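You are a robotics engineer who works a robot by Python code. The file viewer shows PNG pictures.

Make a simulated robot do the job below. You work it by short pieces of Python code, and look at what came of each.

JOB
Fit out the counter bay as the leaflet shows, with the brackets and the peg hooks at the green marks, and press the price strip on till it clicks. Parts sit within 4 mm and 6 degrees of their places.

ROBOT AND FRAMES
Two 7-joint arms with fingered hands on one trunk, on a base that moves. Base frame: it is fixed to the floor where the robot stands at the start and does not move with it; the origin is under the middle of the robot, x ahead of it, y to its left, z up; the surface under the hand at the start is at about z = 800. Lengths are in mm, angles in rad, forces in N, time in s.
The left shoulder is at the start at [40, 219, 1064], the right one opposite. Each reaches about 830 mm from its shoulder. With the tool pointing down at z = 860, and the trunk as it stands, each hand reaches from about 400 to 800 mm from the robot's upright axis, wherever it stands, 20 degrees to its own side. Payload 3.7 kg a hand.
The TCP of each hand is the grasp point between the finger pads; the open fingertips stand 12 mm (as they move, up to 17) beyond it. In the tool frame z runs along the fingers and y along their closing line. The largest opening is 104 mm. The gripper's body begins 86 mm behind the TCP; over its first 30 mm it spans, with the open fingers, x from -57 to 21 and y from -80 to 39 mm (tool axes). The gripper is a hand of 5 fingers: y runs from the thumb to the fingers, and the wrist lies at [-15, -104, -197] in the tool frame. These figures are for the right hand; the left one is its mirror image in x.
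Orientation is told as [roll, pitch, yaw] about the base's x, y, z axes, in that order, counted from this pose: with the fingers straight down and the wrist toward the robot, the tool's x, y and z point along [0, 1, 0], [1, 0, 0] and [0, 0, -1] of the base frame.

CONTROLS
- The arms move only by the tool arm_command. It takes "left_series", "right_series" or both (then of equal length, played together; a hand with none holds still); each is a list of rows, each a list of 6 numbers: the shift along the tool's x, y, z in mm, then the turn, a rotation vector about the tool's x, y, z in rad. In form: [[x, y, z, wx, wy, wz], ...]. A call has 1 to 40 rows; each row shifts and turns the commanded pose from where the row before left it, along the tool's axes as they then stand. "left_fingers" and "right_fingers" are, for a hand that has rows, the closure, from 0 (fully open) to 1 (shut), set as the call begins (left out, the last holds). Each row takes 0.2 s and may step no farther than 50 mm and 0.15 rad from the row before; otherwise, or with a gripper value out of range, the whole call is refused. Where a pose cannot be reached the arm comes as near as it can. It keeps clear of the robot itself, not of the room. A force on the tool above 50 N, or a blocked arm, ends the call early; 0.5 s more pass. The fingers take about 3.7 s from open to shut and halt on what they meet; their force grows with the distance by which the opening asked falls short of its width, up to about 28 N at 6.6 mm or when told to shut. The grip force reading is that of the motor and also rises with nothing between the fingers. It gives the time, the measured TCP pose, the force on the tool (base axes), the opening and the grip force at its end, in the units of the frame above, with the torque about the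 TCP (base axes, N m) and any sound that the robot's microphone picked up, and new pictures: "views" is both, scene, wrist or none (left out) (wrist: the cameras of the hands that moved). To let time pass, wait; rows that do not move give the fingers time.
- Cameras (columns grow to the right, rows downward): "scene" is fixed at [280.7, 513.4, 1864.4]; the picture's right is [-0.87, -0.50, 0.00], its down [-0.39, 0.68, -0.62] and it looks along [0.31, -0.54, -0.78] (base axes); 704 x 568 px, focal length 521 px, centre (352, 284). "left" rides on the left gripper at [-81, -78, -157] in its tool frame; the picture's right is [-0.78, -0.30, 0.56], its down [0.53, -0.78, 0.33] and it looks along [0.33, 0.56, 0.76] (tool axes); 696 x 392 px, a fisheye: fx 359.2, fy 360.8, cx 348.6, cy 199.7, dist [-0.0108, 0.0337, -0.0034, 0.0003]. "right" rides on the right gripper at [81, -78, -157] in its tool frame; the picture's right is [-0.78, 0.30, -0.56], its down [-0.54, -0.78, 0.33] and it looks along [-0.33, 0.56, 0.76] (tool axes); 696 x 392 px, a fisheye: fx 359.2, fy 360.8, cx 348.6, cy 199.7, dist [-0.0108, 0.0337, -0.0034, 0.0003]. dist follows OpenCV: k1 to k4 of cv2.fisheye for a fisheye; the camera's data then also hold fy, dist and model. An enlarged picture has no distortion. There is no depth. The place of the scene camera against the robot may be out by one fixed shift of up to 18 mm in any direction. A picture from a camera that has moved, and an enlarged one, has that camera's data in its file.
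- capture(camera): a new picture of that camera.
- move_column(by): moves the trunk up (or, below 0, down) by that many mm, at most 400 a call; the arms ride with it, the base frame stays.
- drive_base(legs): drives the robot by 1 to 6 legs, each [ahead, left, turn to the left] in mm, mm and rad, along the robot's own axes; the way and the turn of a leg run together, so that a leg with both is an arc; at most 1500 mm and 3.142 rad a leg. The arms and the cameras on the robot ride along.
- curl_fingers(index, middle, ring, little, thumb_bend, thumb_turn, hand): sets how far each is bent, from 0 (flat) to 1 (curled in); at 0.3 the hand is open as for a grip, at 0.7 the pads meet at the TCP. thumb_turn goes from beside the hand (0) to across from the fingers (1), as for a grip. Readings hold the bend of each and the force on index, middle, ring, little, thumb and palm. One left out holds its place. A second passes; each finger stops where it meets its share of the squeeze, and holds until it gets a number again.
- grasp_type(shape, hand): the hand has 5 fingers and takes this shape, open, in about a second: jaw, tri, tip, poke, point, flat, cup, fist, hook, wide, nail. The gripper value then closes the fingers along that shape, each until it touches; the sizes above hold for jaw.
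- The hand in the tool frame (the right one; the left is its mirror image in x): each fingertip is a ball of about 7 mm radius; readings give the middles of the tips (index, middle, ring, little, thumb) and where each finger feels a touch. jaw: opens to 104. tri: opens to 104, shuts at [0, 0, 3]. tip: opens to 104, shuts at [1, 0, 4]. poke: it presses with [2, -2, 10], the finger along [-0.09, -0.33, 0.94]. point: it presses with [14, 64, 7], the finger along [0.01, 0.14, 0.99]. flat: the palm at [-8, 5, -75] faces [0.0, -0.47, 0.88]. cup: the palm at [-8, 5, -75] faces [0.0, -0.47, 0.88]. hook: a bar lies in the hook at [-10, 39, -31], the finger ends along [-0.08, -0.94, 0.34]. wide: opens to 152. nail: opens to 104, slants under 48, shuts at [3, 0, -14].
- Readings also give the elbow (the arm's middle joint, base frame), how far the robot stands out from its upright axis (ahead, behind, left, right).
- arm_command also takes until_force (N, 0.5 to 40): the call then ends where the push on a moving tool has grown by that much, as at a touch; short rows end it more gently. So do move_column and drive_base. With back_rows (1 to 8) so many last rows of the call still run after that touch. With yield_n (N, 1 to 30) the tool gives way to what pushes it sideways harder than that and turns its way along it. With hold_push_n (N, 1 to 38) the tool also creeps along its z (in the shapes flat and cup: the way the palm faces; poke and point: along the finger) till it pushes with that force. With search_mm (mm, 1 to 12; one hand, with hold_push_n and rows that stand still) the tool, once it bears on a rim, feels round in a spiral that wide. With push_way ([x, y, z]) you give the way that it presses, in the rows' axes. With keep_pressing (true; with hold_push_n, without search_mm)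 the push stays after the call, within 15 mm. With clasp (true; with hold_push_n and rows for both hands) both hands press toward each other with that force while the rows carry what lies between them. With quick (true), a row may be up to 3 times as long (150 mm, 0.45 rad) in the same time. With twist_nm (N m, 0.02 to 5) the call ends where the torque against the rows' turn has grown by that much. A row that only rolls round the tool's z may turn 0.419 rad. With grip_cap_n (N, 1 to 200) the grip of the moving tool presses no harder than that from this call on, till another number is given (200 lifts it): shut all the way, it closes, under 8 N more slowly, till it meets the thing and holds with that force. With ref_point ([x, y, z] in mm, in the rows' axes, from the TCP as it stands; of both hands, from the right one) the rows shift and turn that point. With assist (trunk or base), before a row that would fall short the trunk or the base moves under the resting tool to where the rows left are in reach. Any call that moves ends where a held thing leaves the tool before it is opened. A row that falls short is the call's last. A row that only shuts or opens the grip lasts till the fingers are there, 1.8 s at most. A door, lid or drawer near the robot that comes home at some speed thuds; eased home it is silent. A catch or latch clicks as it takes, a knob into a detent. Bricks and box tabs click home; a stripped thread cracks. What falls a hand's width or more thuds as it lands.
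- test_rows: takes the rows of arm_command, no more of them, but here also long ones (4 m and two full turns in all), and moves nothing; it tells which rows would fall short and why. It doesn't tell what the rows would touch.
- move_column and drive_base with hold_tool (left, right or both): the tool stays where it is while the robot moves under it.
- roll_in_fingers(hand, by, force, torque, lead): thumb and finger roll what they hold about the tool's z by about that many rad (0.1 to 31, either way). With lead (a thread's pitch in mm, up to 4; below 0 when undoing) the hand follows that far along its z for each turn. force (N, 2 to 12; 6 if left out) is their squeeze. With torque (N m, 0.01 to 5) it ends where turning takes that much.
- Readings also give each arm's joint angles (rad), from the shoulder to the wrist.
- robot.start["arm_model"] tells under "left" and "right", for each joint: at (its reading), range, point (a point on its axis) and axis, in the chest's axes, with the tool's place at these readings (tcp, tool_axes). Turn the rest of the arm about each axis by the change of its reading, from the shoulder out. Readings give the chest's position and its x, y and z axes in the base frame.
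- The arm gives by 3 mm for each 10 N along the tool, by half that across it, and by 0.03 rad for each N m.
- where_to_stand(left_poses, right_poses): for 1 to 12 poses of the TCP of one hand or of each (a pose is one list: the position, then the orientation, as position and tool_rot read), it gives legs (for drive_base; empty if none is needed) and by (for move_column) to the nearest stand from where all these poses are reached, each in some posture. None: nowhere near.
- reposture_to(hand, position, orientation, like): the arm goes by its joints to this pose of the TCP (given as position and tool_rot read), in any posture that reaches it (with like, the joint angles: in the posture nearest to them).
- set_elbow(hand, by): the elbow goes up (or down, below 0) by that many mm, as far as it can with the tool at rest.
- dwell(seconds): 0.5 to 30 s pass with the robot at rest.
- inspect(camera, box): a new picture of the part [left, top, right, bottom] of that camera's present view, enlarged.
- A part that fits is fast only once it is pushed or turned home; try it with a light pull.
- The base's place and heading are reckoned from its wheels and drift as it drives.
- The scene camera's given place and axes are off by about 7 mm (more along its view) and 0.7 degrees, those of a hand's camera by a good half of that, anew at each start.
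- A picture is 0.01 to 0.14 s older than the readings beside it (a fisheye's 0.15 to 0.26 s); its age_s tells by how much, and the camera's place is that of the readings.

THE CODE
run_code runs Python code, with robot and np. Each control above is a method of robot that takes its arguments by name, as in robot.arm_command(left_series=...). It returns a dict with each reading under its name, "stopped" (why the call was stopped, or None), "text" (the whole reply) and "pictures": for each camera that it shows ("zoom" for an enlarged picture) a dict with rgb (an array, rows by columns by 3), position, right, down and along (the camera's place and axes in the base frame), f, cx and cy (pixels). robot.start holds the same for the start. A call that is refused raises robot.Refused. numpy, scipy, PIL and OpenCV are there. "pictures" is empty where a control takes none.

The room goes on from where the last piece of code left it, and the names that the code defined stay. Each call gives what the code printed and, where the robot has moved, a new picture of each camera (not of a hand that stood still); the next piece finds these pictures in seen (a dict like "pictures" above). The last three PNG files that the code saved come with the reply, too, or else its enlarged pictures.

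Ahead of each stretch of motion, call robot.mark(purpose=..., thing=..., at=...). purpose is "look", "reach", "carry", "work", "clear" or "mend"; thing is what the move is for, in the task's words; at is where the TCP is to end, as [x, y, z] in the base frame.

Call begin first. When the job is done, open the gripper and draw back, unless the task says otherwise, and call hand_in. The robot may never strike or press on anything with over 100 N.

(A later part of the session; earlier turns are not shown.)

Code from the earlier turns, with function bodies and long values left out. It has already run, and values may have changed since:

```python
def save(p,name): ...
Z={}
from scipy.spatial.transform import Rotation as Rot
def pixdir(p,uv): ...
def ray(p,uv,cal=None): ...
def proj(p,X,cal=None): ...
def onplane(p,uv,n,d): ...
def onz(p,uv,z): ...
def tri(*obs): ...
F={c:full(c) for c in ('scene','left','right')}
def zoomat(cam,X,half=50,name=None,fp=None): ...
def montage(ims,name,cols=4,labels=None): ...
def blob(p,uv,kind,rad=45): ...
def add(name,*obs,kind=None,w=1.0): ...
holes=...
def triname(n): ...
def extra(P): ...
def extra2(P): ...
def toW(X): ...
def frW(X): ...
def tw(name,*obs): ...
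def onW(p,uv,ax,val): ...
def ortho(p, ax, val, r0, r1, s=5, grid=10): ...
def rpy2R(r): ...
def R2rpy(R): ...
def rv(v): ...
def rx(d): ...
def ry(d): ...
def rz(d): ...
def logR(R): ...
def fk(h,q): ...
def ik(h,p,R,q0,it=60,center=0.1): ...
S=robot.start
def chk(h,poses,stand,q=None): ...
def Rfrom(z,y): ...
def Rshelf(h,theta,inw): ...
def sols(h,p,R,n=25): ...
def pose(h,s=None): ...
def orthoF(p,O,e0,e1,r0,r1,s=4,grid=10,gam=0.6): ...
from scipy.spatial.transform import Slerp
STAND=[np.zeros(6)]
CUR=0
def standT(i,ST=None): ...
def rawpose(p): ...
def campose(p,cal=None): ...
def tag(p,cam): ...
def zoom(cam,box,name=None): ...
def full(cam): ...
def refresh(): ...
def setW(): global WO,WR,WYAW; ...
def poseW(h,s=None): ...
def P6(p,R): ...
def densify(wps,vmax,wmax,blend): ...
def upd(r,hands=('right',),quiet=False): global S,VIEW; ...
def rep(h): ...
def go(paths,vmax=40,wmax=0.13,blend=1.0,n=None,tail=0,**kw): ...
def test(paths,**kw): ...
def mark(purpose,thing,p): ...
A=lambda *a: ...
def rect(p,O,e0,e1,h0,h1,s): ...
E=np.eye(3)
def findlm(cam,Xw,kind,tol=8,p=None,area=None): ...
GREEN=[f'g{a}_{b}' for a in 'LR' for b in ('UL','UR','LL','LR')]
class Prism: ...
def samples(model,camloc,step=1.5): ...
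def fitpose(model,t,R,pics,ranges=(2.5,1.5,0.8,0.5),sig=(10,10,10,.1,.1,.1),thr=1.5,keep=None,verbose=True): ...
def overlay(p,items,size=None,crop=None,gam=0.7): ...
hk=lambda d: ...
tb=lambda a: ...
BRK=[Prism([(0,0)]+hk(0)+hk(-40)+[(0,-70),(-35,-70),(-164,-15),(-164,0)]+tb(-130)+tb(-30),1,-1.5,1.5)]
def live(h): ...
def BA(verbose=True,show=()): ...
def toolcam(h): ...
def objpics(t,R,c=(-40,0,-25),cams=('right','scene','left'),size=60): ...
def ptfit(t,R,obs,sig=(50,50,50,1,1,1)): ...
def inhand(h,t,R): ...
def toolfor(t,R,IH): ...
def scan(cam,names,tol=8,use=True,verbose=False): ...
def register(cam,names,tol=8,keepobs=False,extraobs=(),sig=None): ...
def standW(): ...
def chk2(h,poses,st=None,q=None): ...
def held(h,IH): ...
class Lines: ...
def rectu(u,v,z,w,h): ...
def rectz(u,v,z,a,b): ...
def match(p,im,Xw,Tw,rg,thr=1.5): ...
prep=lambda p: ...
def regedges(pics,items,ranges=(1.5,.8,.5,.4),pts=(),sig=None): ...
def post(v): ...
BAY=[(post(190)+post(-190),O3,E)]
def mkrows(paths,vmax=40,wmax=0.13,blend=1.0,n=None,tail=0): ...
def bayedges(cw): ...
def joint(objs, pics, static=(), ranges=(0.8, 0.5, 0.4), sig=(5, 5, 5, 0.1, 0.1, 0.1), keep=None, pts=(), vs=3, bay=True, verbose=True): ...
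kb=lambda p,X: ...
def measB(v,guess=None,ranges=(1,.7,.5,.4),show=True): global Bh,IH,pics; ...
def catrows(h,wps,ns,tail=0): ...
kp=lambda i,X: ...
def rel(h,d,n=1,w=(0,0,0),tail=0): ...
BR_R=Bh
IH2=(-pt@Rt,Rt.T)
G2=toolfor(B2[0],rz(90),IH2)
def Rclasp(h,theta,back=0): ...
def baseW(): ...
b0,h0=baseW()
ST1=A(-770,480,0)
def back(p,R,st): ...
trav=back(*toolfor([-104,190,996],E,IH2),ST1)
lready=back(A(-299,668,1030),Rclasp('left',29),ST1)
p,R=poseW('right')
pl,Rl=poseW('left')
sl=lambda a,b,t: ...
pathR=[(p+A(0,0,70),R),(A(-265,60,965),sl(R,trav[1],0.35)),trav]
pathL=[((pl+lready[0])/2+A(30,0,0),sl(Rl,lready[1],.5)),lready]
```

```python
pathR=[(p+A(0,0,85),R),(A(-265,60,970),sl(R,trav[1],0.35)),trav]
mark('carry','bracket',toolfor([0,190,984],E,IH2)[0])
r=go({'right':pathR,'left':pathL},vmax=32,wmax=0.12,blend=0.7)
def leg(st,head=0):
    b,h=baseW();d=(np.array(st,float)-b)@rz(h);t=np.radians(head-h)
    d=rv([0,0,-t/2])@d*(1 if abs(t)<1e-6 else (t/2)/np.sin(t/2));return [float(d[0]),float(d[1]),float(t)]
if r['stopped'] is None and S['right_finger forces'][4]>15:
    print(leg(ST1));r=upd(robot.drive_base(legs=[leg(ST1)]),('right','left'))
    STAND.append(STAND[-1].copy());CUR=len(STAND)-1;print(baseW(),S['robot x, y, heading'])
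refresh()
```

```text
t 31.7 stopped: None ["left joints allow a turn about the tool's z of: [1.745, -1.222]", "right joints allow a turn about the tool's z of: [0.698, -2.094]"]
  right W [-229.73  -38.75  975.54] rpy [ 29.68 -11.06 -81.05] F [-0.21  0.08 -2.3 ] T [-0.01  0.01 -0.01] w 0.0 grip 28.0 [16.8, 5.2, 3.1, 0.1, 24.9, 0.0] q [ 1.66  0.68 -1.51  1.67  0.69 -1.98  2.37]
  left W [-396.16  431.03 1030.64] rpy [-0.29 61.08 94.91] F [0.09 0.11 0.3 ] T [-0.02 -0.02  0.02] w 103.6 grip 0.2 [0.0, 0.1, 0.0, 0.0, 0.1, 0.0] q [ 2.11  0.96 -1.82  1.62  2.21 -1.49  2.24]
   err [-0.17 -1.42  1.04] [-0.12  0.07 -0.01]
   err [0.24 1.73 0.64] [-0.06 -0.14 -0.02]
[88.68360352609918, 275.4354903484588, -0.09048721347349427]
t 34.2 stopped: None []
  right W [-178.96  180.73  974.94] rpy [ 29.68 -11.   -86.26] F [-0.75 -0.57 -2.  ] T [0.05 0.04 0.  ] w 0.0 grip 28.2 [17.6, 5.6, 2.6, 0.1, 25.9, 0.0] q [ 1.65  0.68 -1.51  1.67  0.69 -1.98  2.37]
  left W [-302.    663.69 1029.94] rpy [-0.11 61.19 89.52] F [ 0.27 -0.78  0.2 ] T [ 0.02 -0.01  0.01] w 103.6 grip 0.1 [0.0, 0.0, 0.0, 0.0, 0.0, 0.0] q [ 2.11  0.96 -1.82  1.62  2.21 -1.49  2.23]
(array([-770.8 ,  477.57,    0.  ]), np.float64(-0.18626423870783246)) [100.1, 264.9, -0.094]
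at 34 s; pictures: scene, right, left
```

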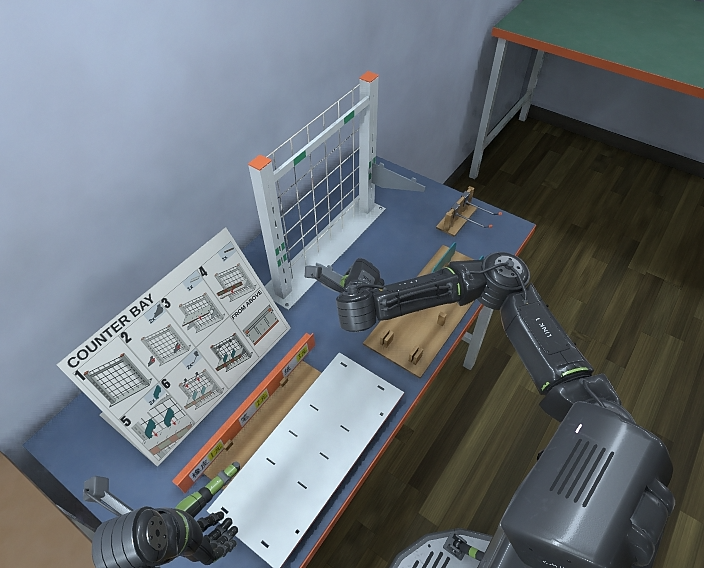

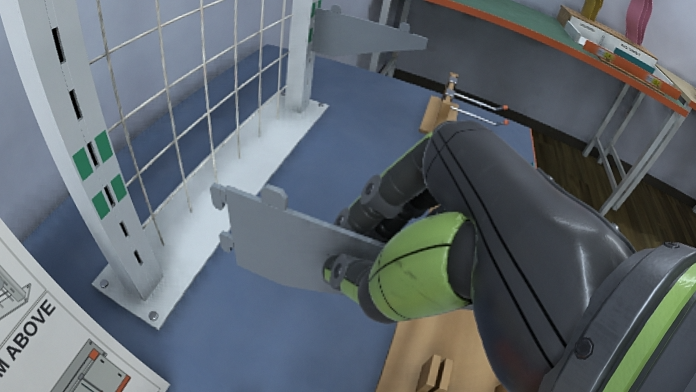

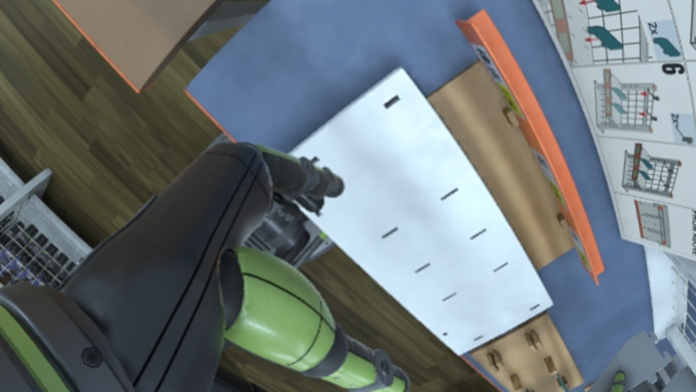

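```python
scan('right',GREEN,tol=9,verbose=True);scan('left',list(holes),tol=15,verbose=True)
BA()
print(baseW());rep('right');print(toolcam('right')[0])
IH=IH2;g=held('right',IH);pics=objpics(*g,c=(-20,0,-25),cams=('right','scene'))
kp0=lambda i,X:X[:,0]>-65
Bh=fitpose(BRK,*g,pics[:1],ranges=(3,2,1,.7,.5,.4),keep=kp0,sig=(1,1,1,.05,.05,.05))
zr=objpics(*BR_R,c=(-80,0,-25),cams=('right','scene'),size=100)
BR_R=fitpose(BRK,*BR_R,zr,ranges=(1,.7,.5))
montage([overlay(p,[(BRK,*Bh),(BRK,*BR_R)]+BAY) for p in pics+zr],'a.png',2)
```

```text
right gL_UL [0.   5.35 1.81] 228 [10.46 21.79]
right gL_UR [0.   5.83 1.75] 227 [10.5  21.66]
right gL_LL [0.   5.25 2.61] 224 [10.33 21.71]
right gL_LR [0.   5.8  2.73] 227 [10.41 21.77]
left hRB [3.08 3.69 0.  ] 96 [16.51  5.75]
left hRF [3.45 3.92 0.  ] 94 [16.52  5.64]
left pR [3.49 3.59 0.  ] 45 [6.78 6.62]
left d3B [3.16 3.06 0.  ] 80 [21.67  3.71]
left d3F [3.58 3.03 0.  ] 84 [21.78  3.86]
left d2B [3.34 2.67 0.  ] 83 [21.76  3.82]
left d2F [3.54 2.78 0.  ] 85 [21.59  3.93]
left d1B [3.26 2.45 0.  ] 86 [21.71  3.93]
left d1F [3.65 2.42 0.  ] 87 [21.73  3.98]
left hLB [3.5  2.09 0.  ] 93 [16.47  5.65]
scene [ -9.78   2.88 -10.43] [-0.04 -0.61  0.11]
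left [-1.1  -4.7   3.92] [ 0.1   0.1  -0.06]
right [0.72 3.85 3.32] [-0.11 -0.27 -0.08]
stand [-2.79 -1.01  0.14] [ 0.   -0.01  0.04]
('right', 5) [0.45 0.09 0.17] [-0.01  0.04 -0.01]
('right', 14) [ 0.64 -0.41 -0.56] [ 0.06 -0.06 -0.01]
('left', 17) [-0.1  -0.07 -0.34] [ 0.    0.05 -0.02]
('right', 17) [ 0.21 -0.34 -0.05] [0.02 0.02 0.02]
W [ 829.2  -276.18   -2.35] -5.045441457660951 cost 30.3
(array([-774.25,  477.26,    0.  ]), np.float64(-0.28724665266099086))
  right W [-182.92  179.39  976.9 ] rpy [ 29.69 -11.   -86.36] F [-0.75 -0.57 -2.  ] T [0.05 0.04 0.  ] w 0.0 grip 28.2 [17.6, 5.6, 2.6, 0.1, 25.9, 0.0] q [ 1.65  0.68 -1.51  1.67  0.69 -1.98  2.37]
[-180.74  181.26  976.98]
fit t [-110.63  182.21  997.23] rpy [ 0.56  2.01 -0.72] moved [-0.93 -0.32 -1.15] [ 0.57  1.92 -0.31] [('right', 205, 0.47)]
fit t [  -0.97 -189.    984.76] rpy [-0.95 -0.78 -0.78] moved [-1.16  0.96  1.01] [-0.56  0.64 -0.68] [('right', 296, 0.58), ('scene', 371, 0.42)]
at 34 s; pictures: a.png
```

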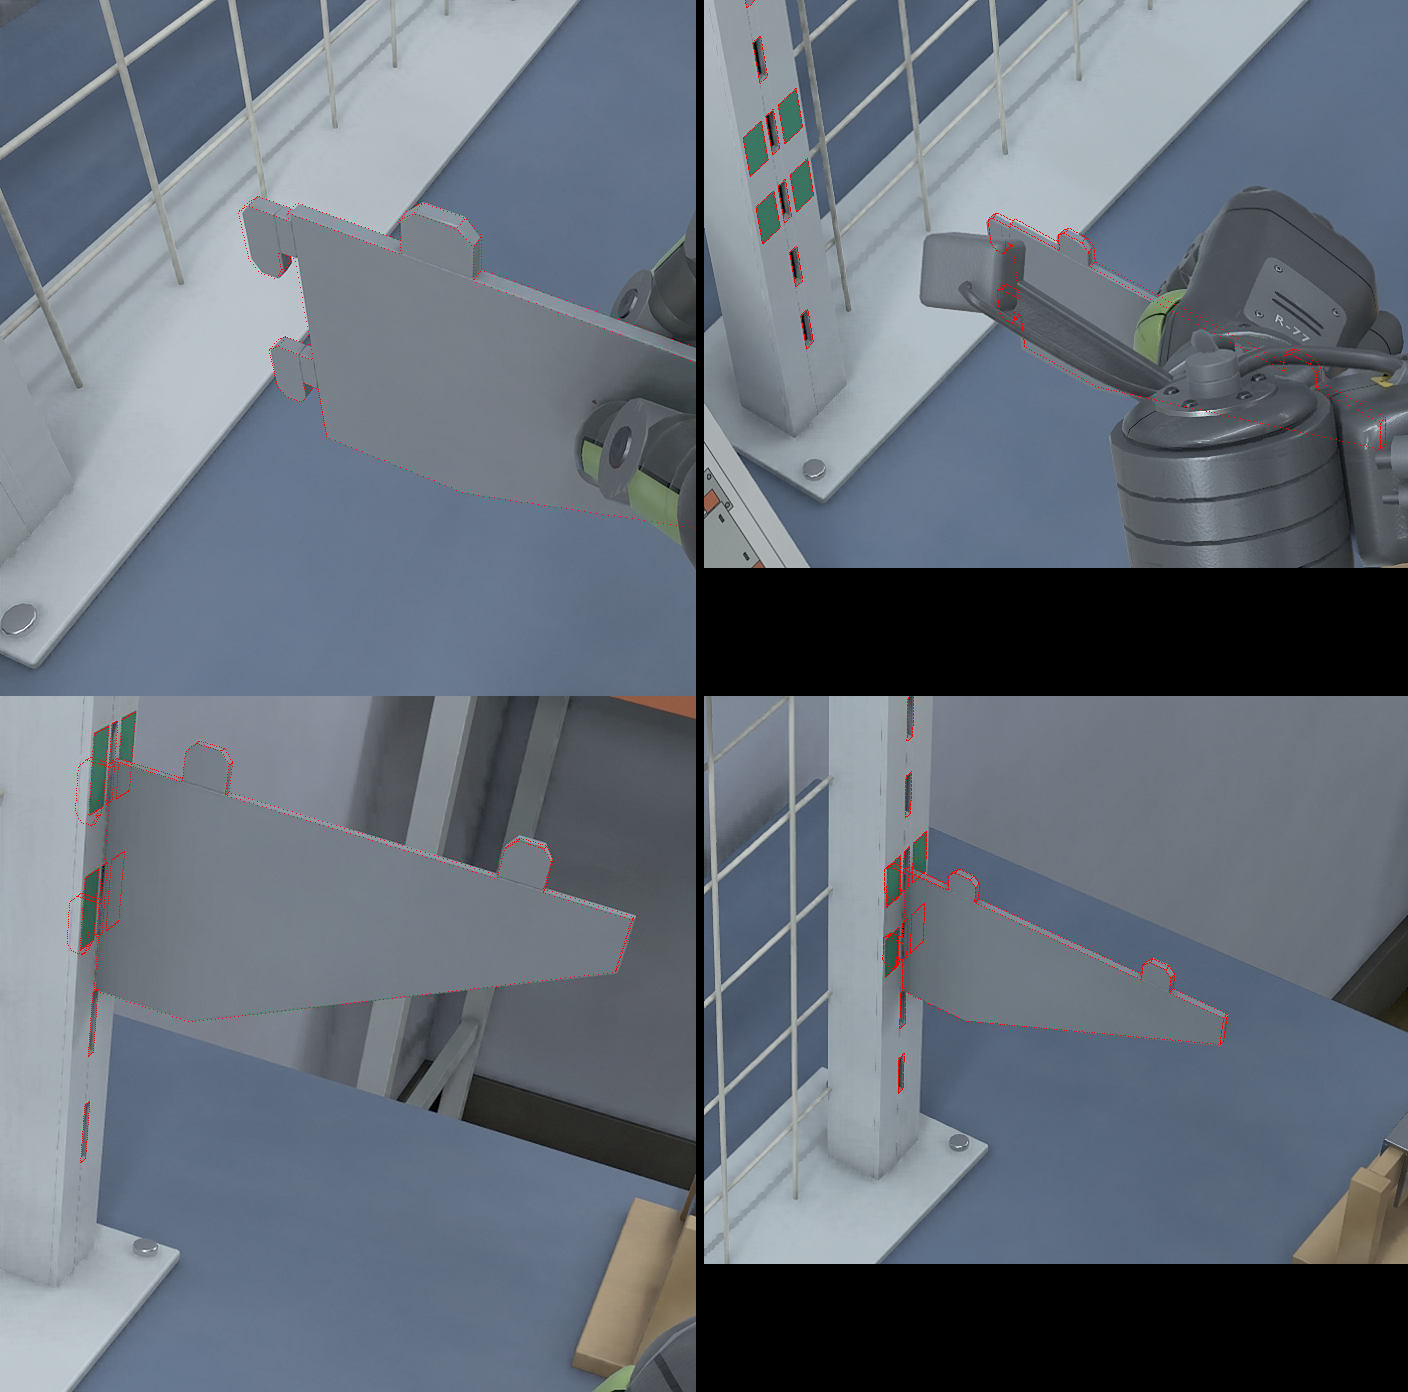

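```python
a=pics[0]
Bh=ptfit(*Bh,[(a,(0,1.5,0),(294,214)),(a,(0,1.5,-70),(327,437)),(a,(-35,1.5,-70),(461,491)),(a,(-37,1.5,0),(473,278)),(a,(11,1.5,-4.5),(243,209)),(a,(9,1.5,-59.8),(283,395))],sig=(3,3,3,.2,.2,.2))
Bh=fitpose(BRK,*Bh,pics[:1],ranges=(.7,.5,.4),keep=kp0);IH=inhand('right',*Bh)
pre=toolfor([-17,190,993.9],E,IH);print(pre[0],pre[0]+pre[1]@[81,-78,-157])
print('leaflet top right',tri(('l1',(235,-20)),(F['left'],(0,0))) if False else tri((F['scene'],(226,227.5)),({**robot.start['pictures']['left'],'cam':'left'},(338,21))))
print(toW(tri((F['scene'],(226,227.5)),({**robot.start['pictures']['left'],'cam':'left'},(338,21)))[0]))
```

```text
pt res [-2.  -2.3 -2.4 -0.8  0.   0.3  0.8  0.3  0.6  1.7  2.7  0.4]
fit t [-109.45  179.93  994.48] rpy [ 1.32  1.95 -0.74] moved [-0.28  0.91  0.4 ] [-0.47  0.34 -0.23] [('right', 211, 0.25)]
[-87.67 189.94 973.99] [-108.26  302.8  1129.34]
leaflet top right (array([ 930.79,  -21.33, 1066.34]), array([0.45, 0.45]))
[  78.79  262.8  1068.68]
at 34 s; pictures: none, as the robot has not moved
```

```python
pre=toolfor([-16,190,993.9],E,IH)
r=go({'right':[pre]},vmax=25,tail=4)
kp=kp0
measB(190,ranges=(1,.7,.5,.4))
```

```text
t 36.2 stopped: None ["right joints allow a turn about the tool's z of: [0.873, -1.92]"]
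  right W [-89.16 188.53 974.12] rpy [ 31.35 -12.49 -86.02] F [ 0.08 -0.9  -2.1 ] T [-0.03  0.02  0.  ] w 0.0 grip 27.7 [17.5, 5.7, 2.7, 0.1, 26.0, 0.1] q [ 1.66  0.45 -1.57  1.2   0.62 -1.74  2.24]
   err [-2.49 -1.41  0.13] [-0.12  0.21  0.2 ]
reg right ['gL_UL', 'gL_LL'] [-1.44  2.33 -2.02] [-0.02 -0.02  0.  ] max res px 0.065
   [(('right', 18), array([-1.25,  2.24, -1.32]), array([-0.06, -0.14, -0.  ]))]
   [('r', -1, 196, 0.22), ('r', -1, 18, 0.19)]
fit t [-16.1  191.96 993.8 ] rpy [-0.09  0.31  0.24] moved [ 0.05  0.07 -0.01] [-0.03  0.09 -0.01] [('right', 214, 0.26)]
fit t [-15.75 192.02 993.99] rpy [-0.09  0.31  0.24] moved [0.35 0.06 0.19] [0. 0. 0.] [('scene', 191, 0.29)]
noses [ -5.16 191.99 982.85] [ -5.37 191.92 942.85] IH [69.8   8.64 21.21]
at 36 s; pictures: scene, right, a.png
```

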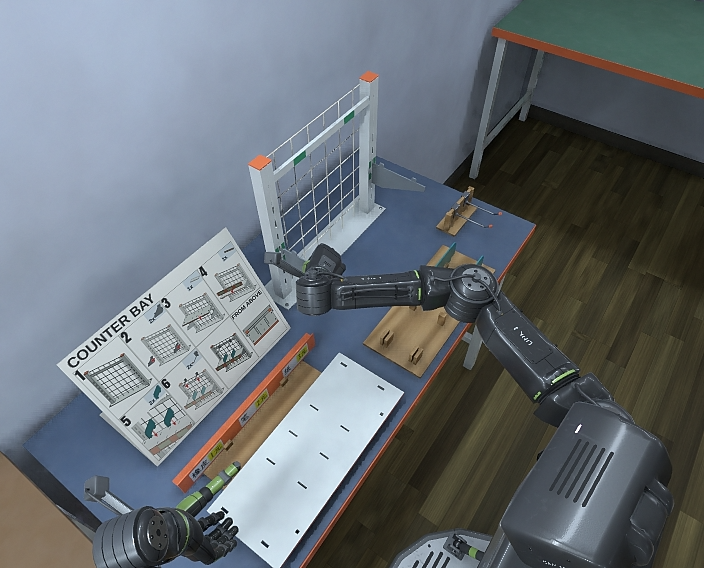

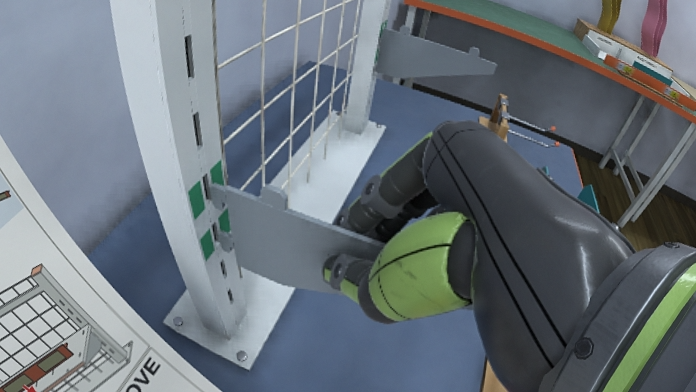

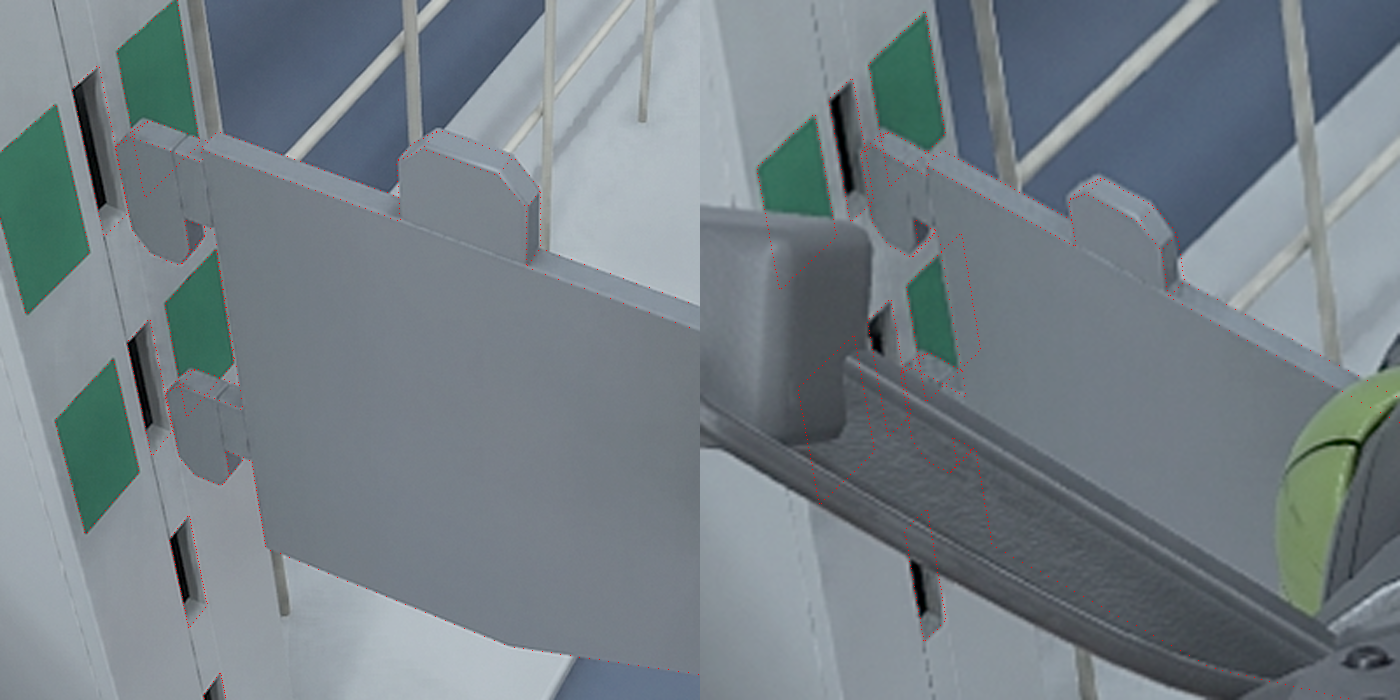

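```python
rows=catrows('right',[toolfor([-14.5,190,994],E,IH),toolfor([0.8,190,994],E,IH)],[2,6],tail=2)
r=upd(robot.arm_command(right_series=rows,until_force=4))
kp=lambda i,X:(X[:,0]>-65)&(X[:,0]<=0.01)
measB(190,ranges=(1.5,1,.7,.5,.4))
```

```text
t 37.9 stopped: stopped in row 6 (right hand): the force on the tool changed by as much as was asked; the commanded pose now lies on the row's line, as far along as the tool got ["right joints allow a turn about the tool's z of: [0.873, -1.92]", "stopped in row 6 (right hand): the force on the tool changed by as much as was asked; the commanded pose now lies on the row's line, as far along as the tool got"]
  right W [-81.96 186.56 973.92] rpy [ 31.58 -12.32 -85.96] F [-0.38  0.87 -2.3 ] T [-0.    0.01 -0.02] w 0.0 grip 28.4 [18.4, 5.0, 2.3, 0.4, 25.7, 0.0] q [ 1.65  0.44 -1.56  1.16  0.61 -1.71  2.23]
reg right ['gL_UL', 'gL_LL'] [-1.74  2.07 -1.57] [-0.01 -0.01 -0.  ] max res px 0.02
   [(('right', 19), array([-1.42,  1.89, -1.24]), array([-0.06, -0.12, -0.04]))]
   [('r', -1, 180, 0.25), ('r', -1, 17, 0.12)]
fit t [ -8.65 189.98 992.51] rpy [-0.19  0.52  0.73] moved [-0.17  0.83 -0.62] [-0.36  0.49  0.56] [('right', 136, 0.22)]
fit t [ -8.5  190.25 992.42] rpy [-0.19  0.52  0.73] moved [ 0.15  0.28 -0.09] [-0. -0. -0.] [('scene', 123, 0.26)]
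noses [  2.25 190.08 981.51] [  1.89 189.95 941.51] IH [69.48  7.69 21.51]
at 38 s; pictures: scene, right, a.png
```

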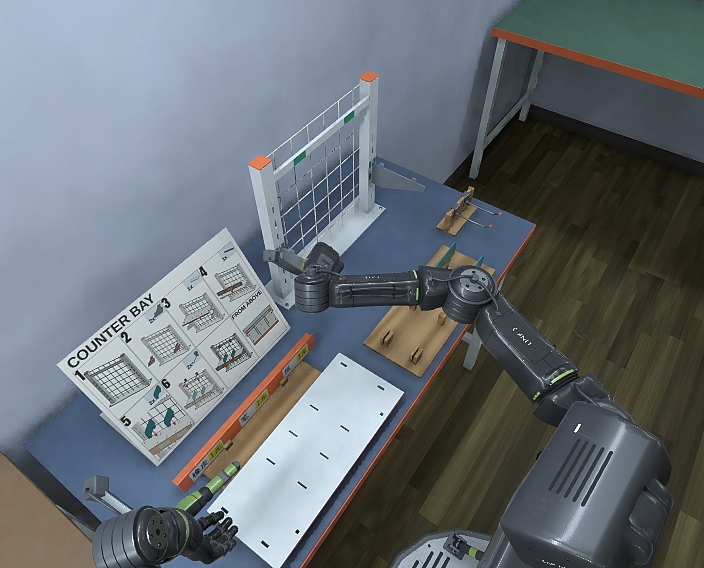

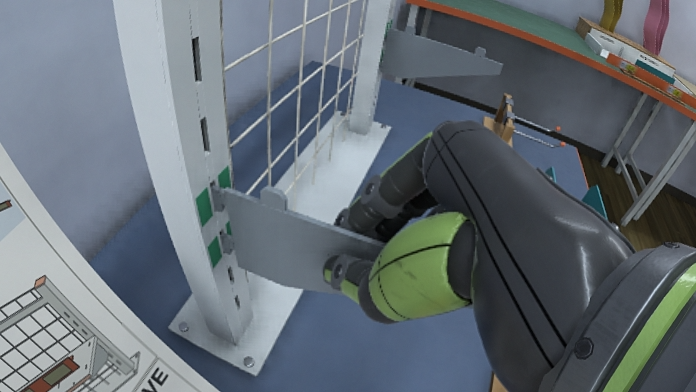

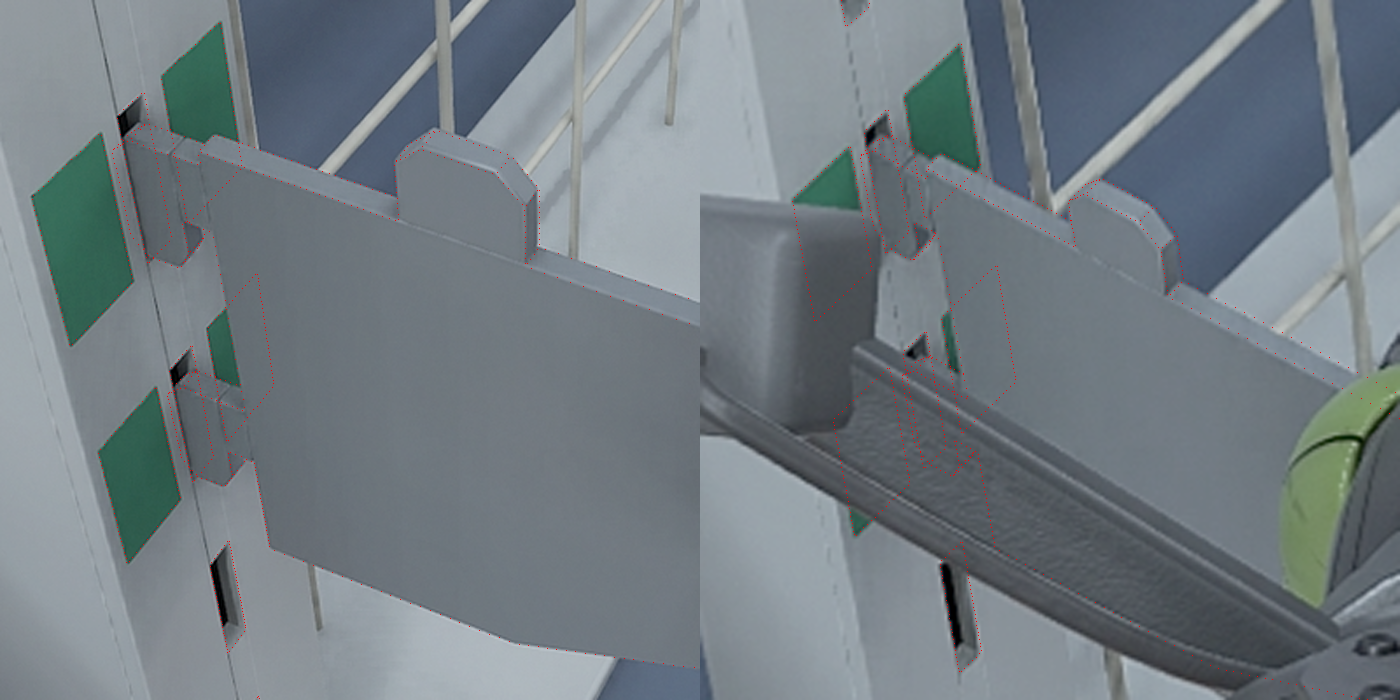

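```python
rows=catrows('right',[toolfor([-6.5,190,993.8],E,IH),toolfor([1.0,190,994],E,IH)],[1,3],tail=2)
r=upd(robot.arm_command(right_series=rows,until_force=6))
measB(190,ranges=(1.5,1,.7,.5,.4))
```

```text
t 39.3 stopped: None ["right joints allow a turn about the tool's z of: [0.698, -1.92]"]
  right W [-73.42 187.62 974.62] rpy [ 32.26 -12.49 -87.22] F [ 0.33 -0.37 -1.9 ] T [ 0.01 -0.01  0.01] w 0.0 grip 28.1 [18.4, 5.0, 2.3, 0.3, 25.8, 0.0] q [ 1.65  0.41 -1.56  1.09  0.6  -1.7   2.23]
reg right ['gL_UL', 'gL_LL'] [-2.72  2.07 -2.81] [-0.03 -0.04  0.02] max res px 0.165
   [(('right', 20), array([-2.38,  2.12, -2.7 ]), array([-0.01, -0.14,  0.03]))]
   [('r', -1, 150, 0.26), ('r', -1, 13, 0.19)]
fit t [ -0.93 190.09 995.39] rpy [-0.36 -0.88 -0.18] moved [ 0.14 -0.16  0.49] [-0.07 -0.74  0.11] [('right', 136, 0.24)]
fit t [ -0.6  190.31 995.46] rpy [-0.36 -0.88 -0.18] moved [0.33 0.22 0.08] [0. 0. 0.] [('scene', 117, 0.26)]
noses [ 10.24 189.99 984.66] [ 10.85 189.73 944.66] IH [69.83  7.95 21.21]
at 39 s; pictures: scene, right, a.png
```

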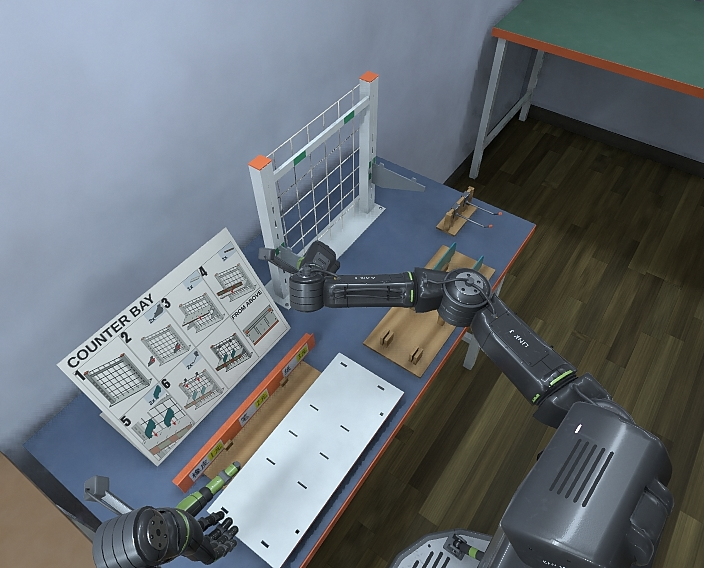

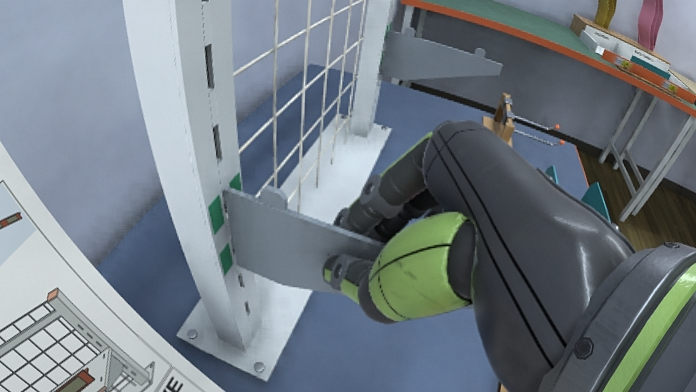

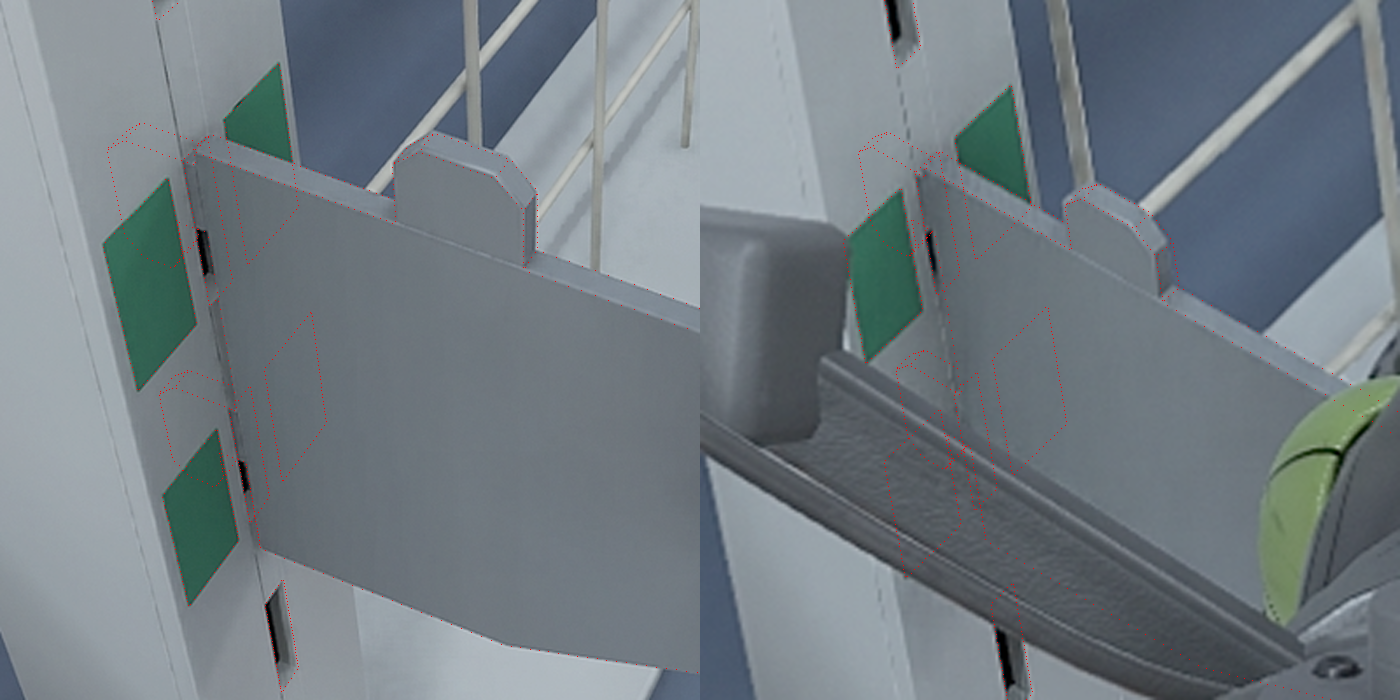

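```python
mark('work','bracket',toolfor([0,190,984],E,IH)[0])
Rb=ry(-0.6)
rows=catrows('right',[toolfor([0.9,190,993.5],Rb,IH),toolfor([0.7,190,982.2],Rb,IH)],[1,5],tail=2)
r=upd(robot.arm_command(right_series=rows,until_force=9))
measB(190,ranges=(1.5,1,.7,.5,.4))
```

```text
t 41.3 stopped: None ["right joints allow a turn about the tool's z of: [0.698, -1.92]"]
  right W [-73.07 188.26 963.32] rpy [ 32.38 -11.86 -86.93] F [-2.62 -1.03  1.3 ] T [ 0.01  0.   -0.05] w 0.0 grip 28.0 [19.2, 4.9, 1.9, 0.0, 25.1, 0.0] q [ 1.62  0.41 -1.55  1.1   0.59 -1.68  2.25]
reg right ['gL_UL', 'gL_LL'] [-2.1   1.19 -2.82] [-0.01  0.   -0.01] max res px 0.075
   [(('right', 21), array([-1.7 ,  1.29, -2.66]), array([ 0.  , -0.11, -0.02]))]
   [('r', -1, 159, 0.26), ('r', -1, 18, 0.14)]
fit t [ -0.58 190.49 983.82] rpy [-0.08 -0.79 -0.53] moved [-0.21 -0.47  0.36] [-0.4   0.04 -0.66] [('right', 136, 0.28)]
fit t [ -0.56 190.65 983.74] rpy [-0.08 -0.79 -0.53] moved [ 0.03  0.15 -0.07] [ 0. -0. -0.] [('scene', 119, 0.26)]
noses [ 10.56 190.37 973.07] [ 11.11 190.31 933.07] IH [69.76  8.48 20.86]
at 41 s; pictures: scene, right, a.png
```

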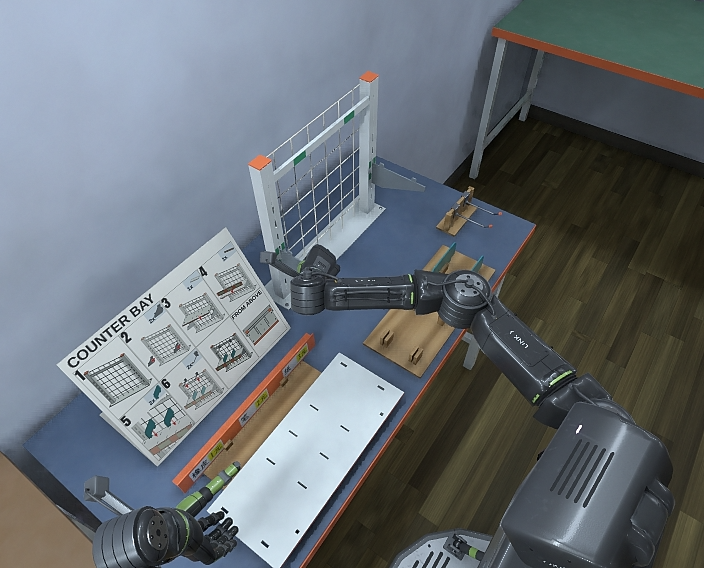

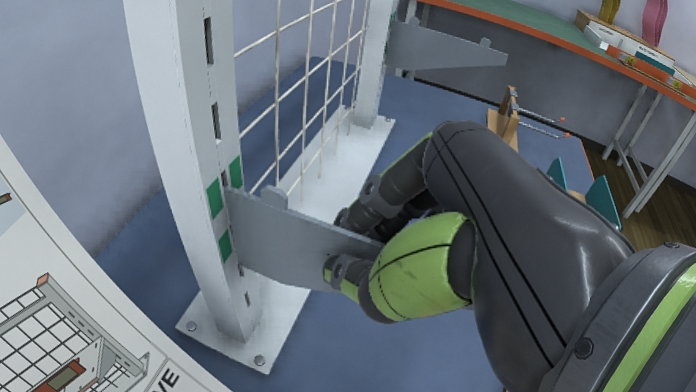

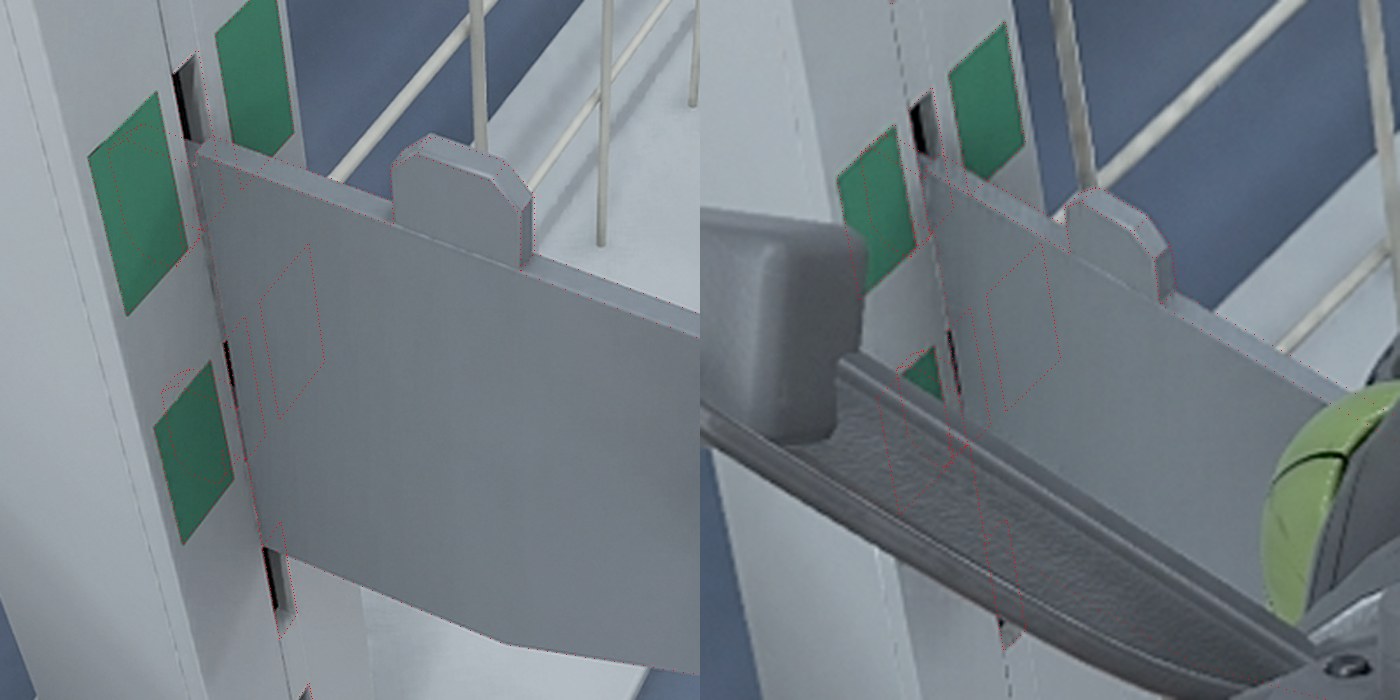

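```python
mark('clear','bracket',poseW('right')[0])
r=upd(robot.arm_command(right_series=[[0]*6],right_fingers=0.7))
mark('reach','shelf',A(-299,630,911))
r=upd(robot.grasp_type(shape='flat',hand='left'),('left',))
print(S['left_fingertips'],S['left_bend'])
measB(190,guess=Bh,ranges=(2,1.5,1,.7,.5,.4));BR_L=Bh
zoomat('scene',frW(poseW('left')[0]),70,'b.png')
```

```text
t 43.1 stopped: None ["right joints allow a turn about the tool's z of: [0.698, -1.92]"]
  right W [-74.51 187.53 961.32] rpy [ 32.26 -11.86 -86.93] F [-0.48 -0.24 -0.1 ] T [-0.01  0.01 -0.02] w 32.4 grip 0.0 [0.1, 0.0, 0.0, 0.1, 0.0, 0.1] q [ 1.62  0.41 -1.55  1.1   0.59 -1.68  2.25]
t 44.0 stopped: None []
  left W [-305.74  661.7  1033.2 ] rpy [-0.3  61.25 89.47] F [ 0.11 -0.09 -0.6 ] T [-0.01  0.03 -0.02] w 0.2 grip 0.0 [0.0, 0.1, 0.1, 0.0, 0.0, 0.0] q [ 2.11  0.96 -1.82  1.62  2.21 -1.49  2.24]
[[-10.5, 91.6, -18.0], [9.3, 102.2, -14.2], [32.1, 90.9, -16.6], [53.1, 71.5, -30.6], [-48.1, 53.1, -45.2]] [0.03, 0.03, 0.06, 0.07, 0.32, 0.06]
reg right ['gL_UL', 'gL_LL'] [-1.56  0.28 -3.01] [-0.04 -0.07  0.05] max res px 0.325
   [(('right', 23), array([-1.27,  0.34, -2.73]), array([-0.03, -0.17,  0.04]))]
   [('r', -1, 160, 0.28), ('r', -1, 18, 0.12)]
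fit t [ -0.45 190.49 983.95] rpy [-0.06 -0.71 -0.48] moved [0.13 0.   0.13] [0.03 0.08 0.05] [('right', 134, 0.27)]
fit t [ -0.47 190.59 983.88] rpy [-0.06 -0.71 -0.48] moved [-0.01  0.09 -0.07] [ 0. -0. -0.] [('scene', 112, 0.25)]
noses [ 10.68 190.39 973.18] [ 11.17 190.35 933.19] IH [70.86  8.37 19.63]
at 44 s; pictures: scene, right, left, a.png, b.png
```

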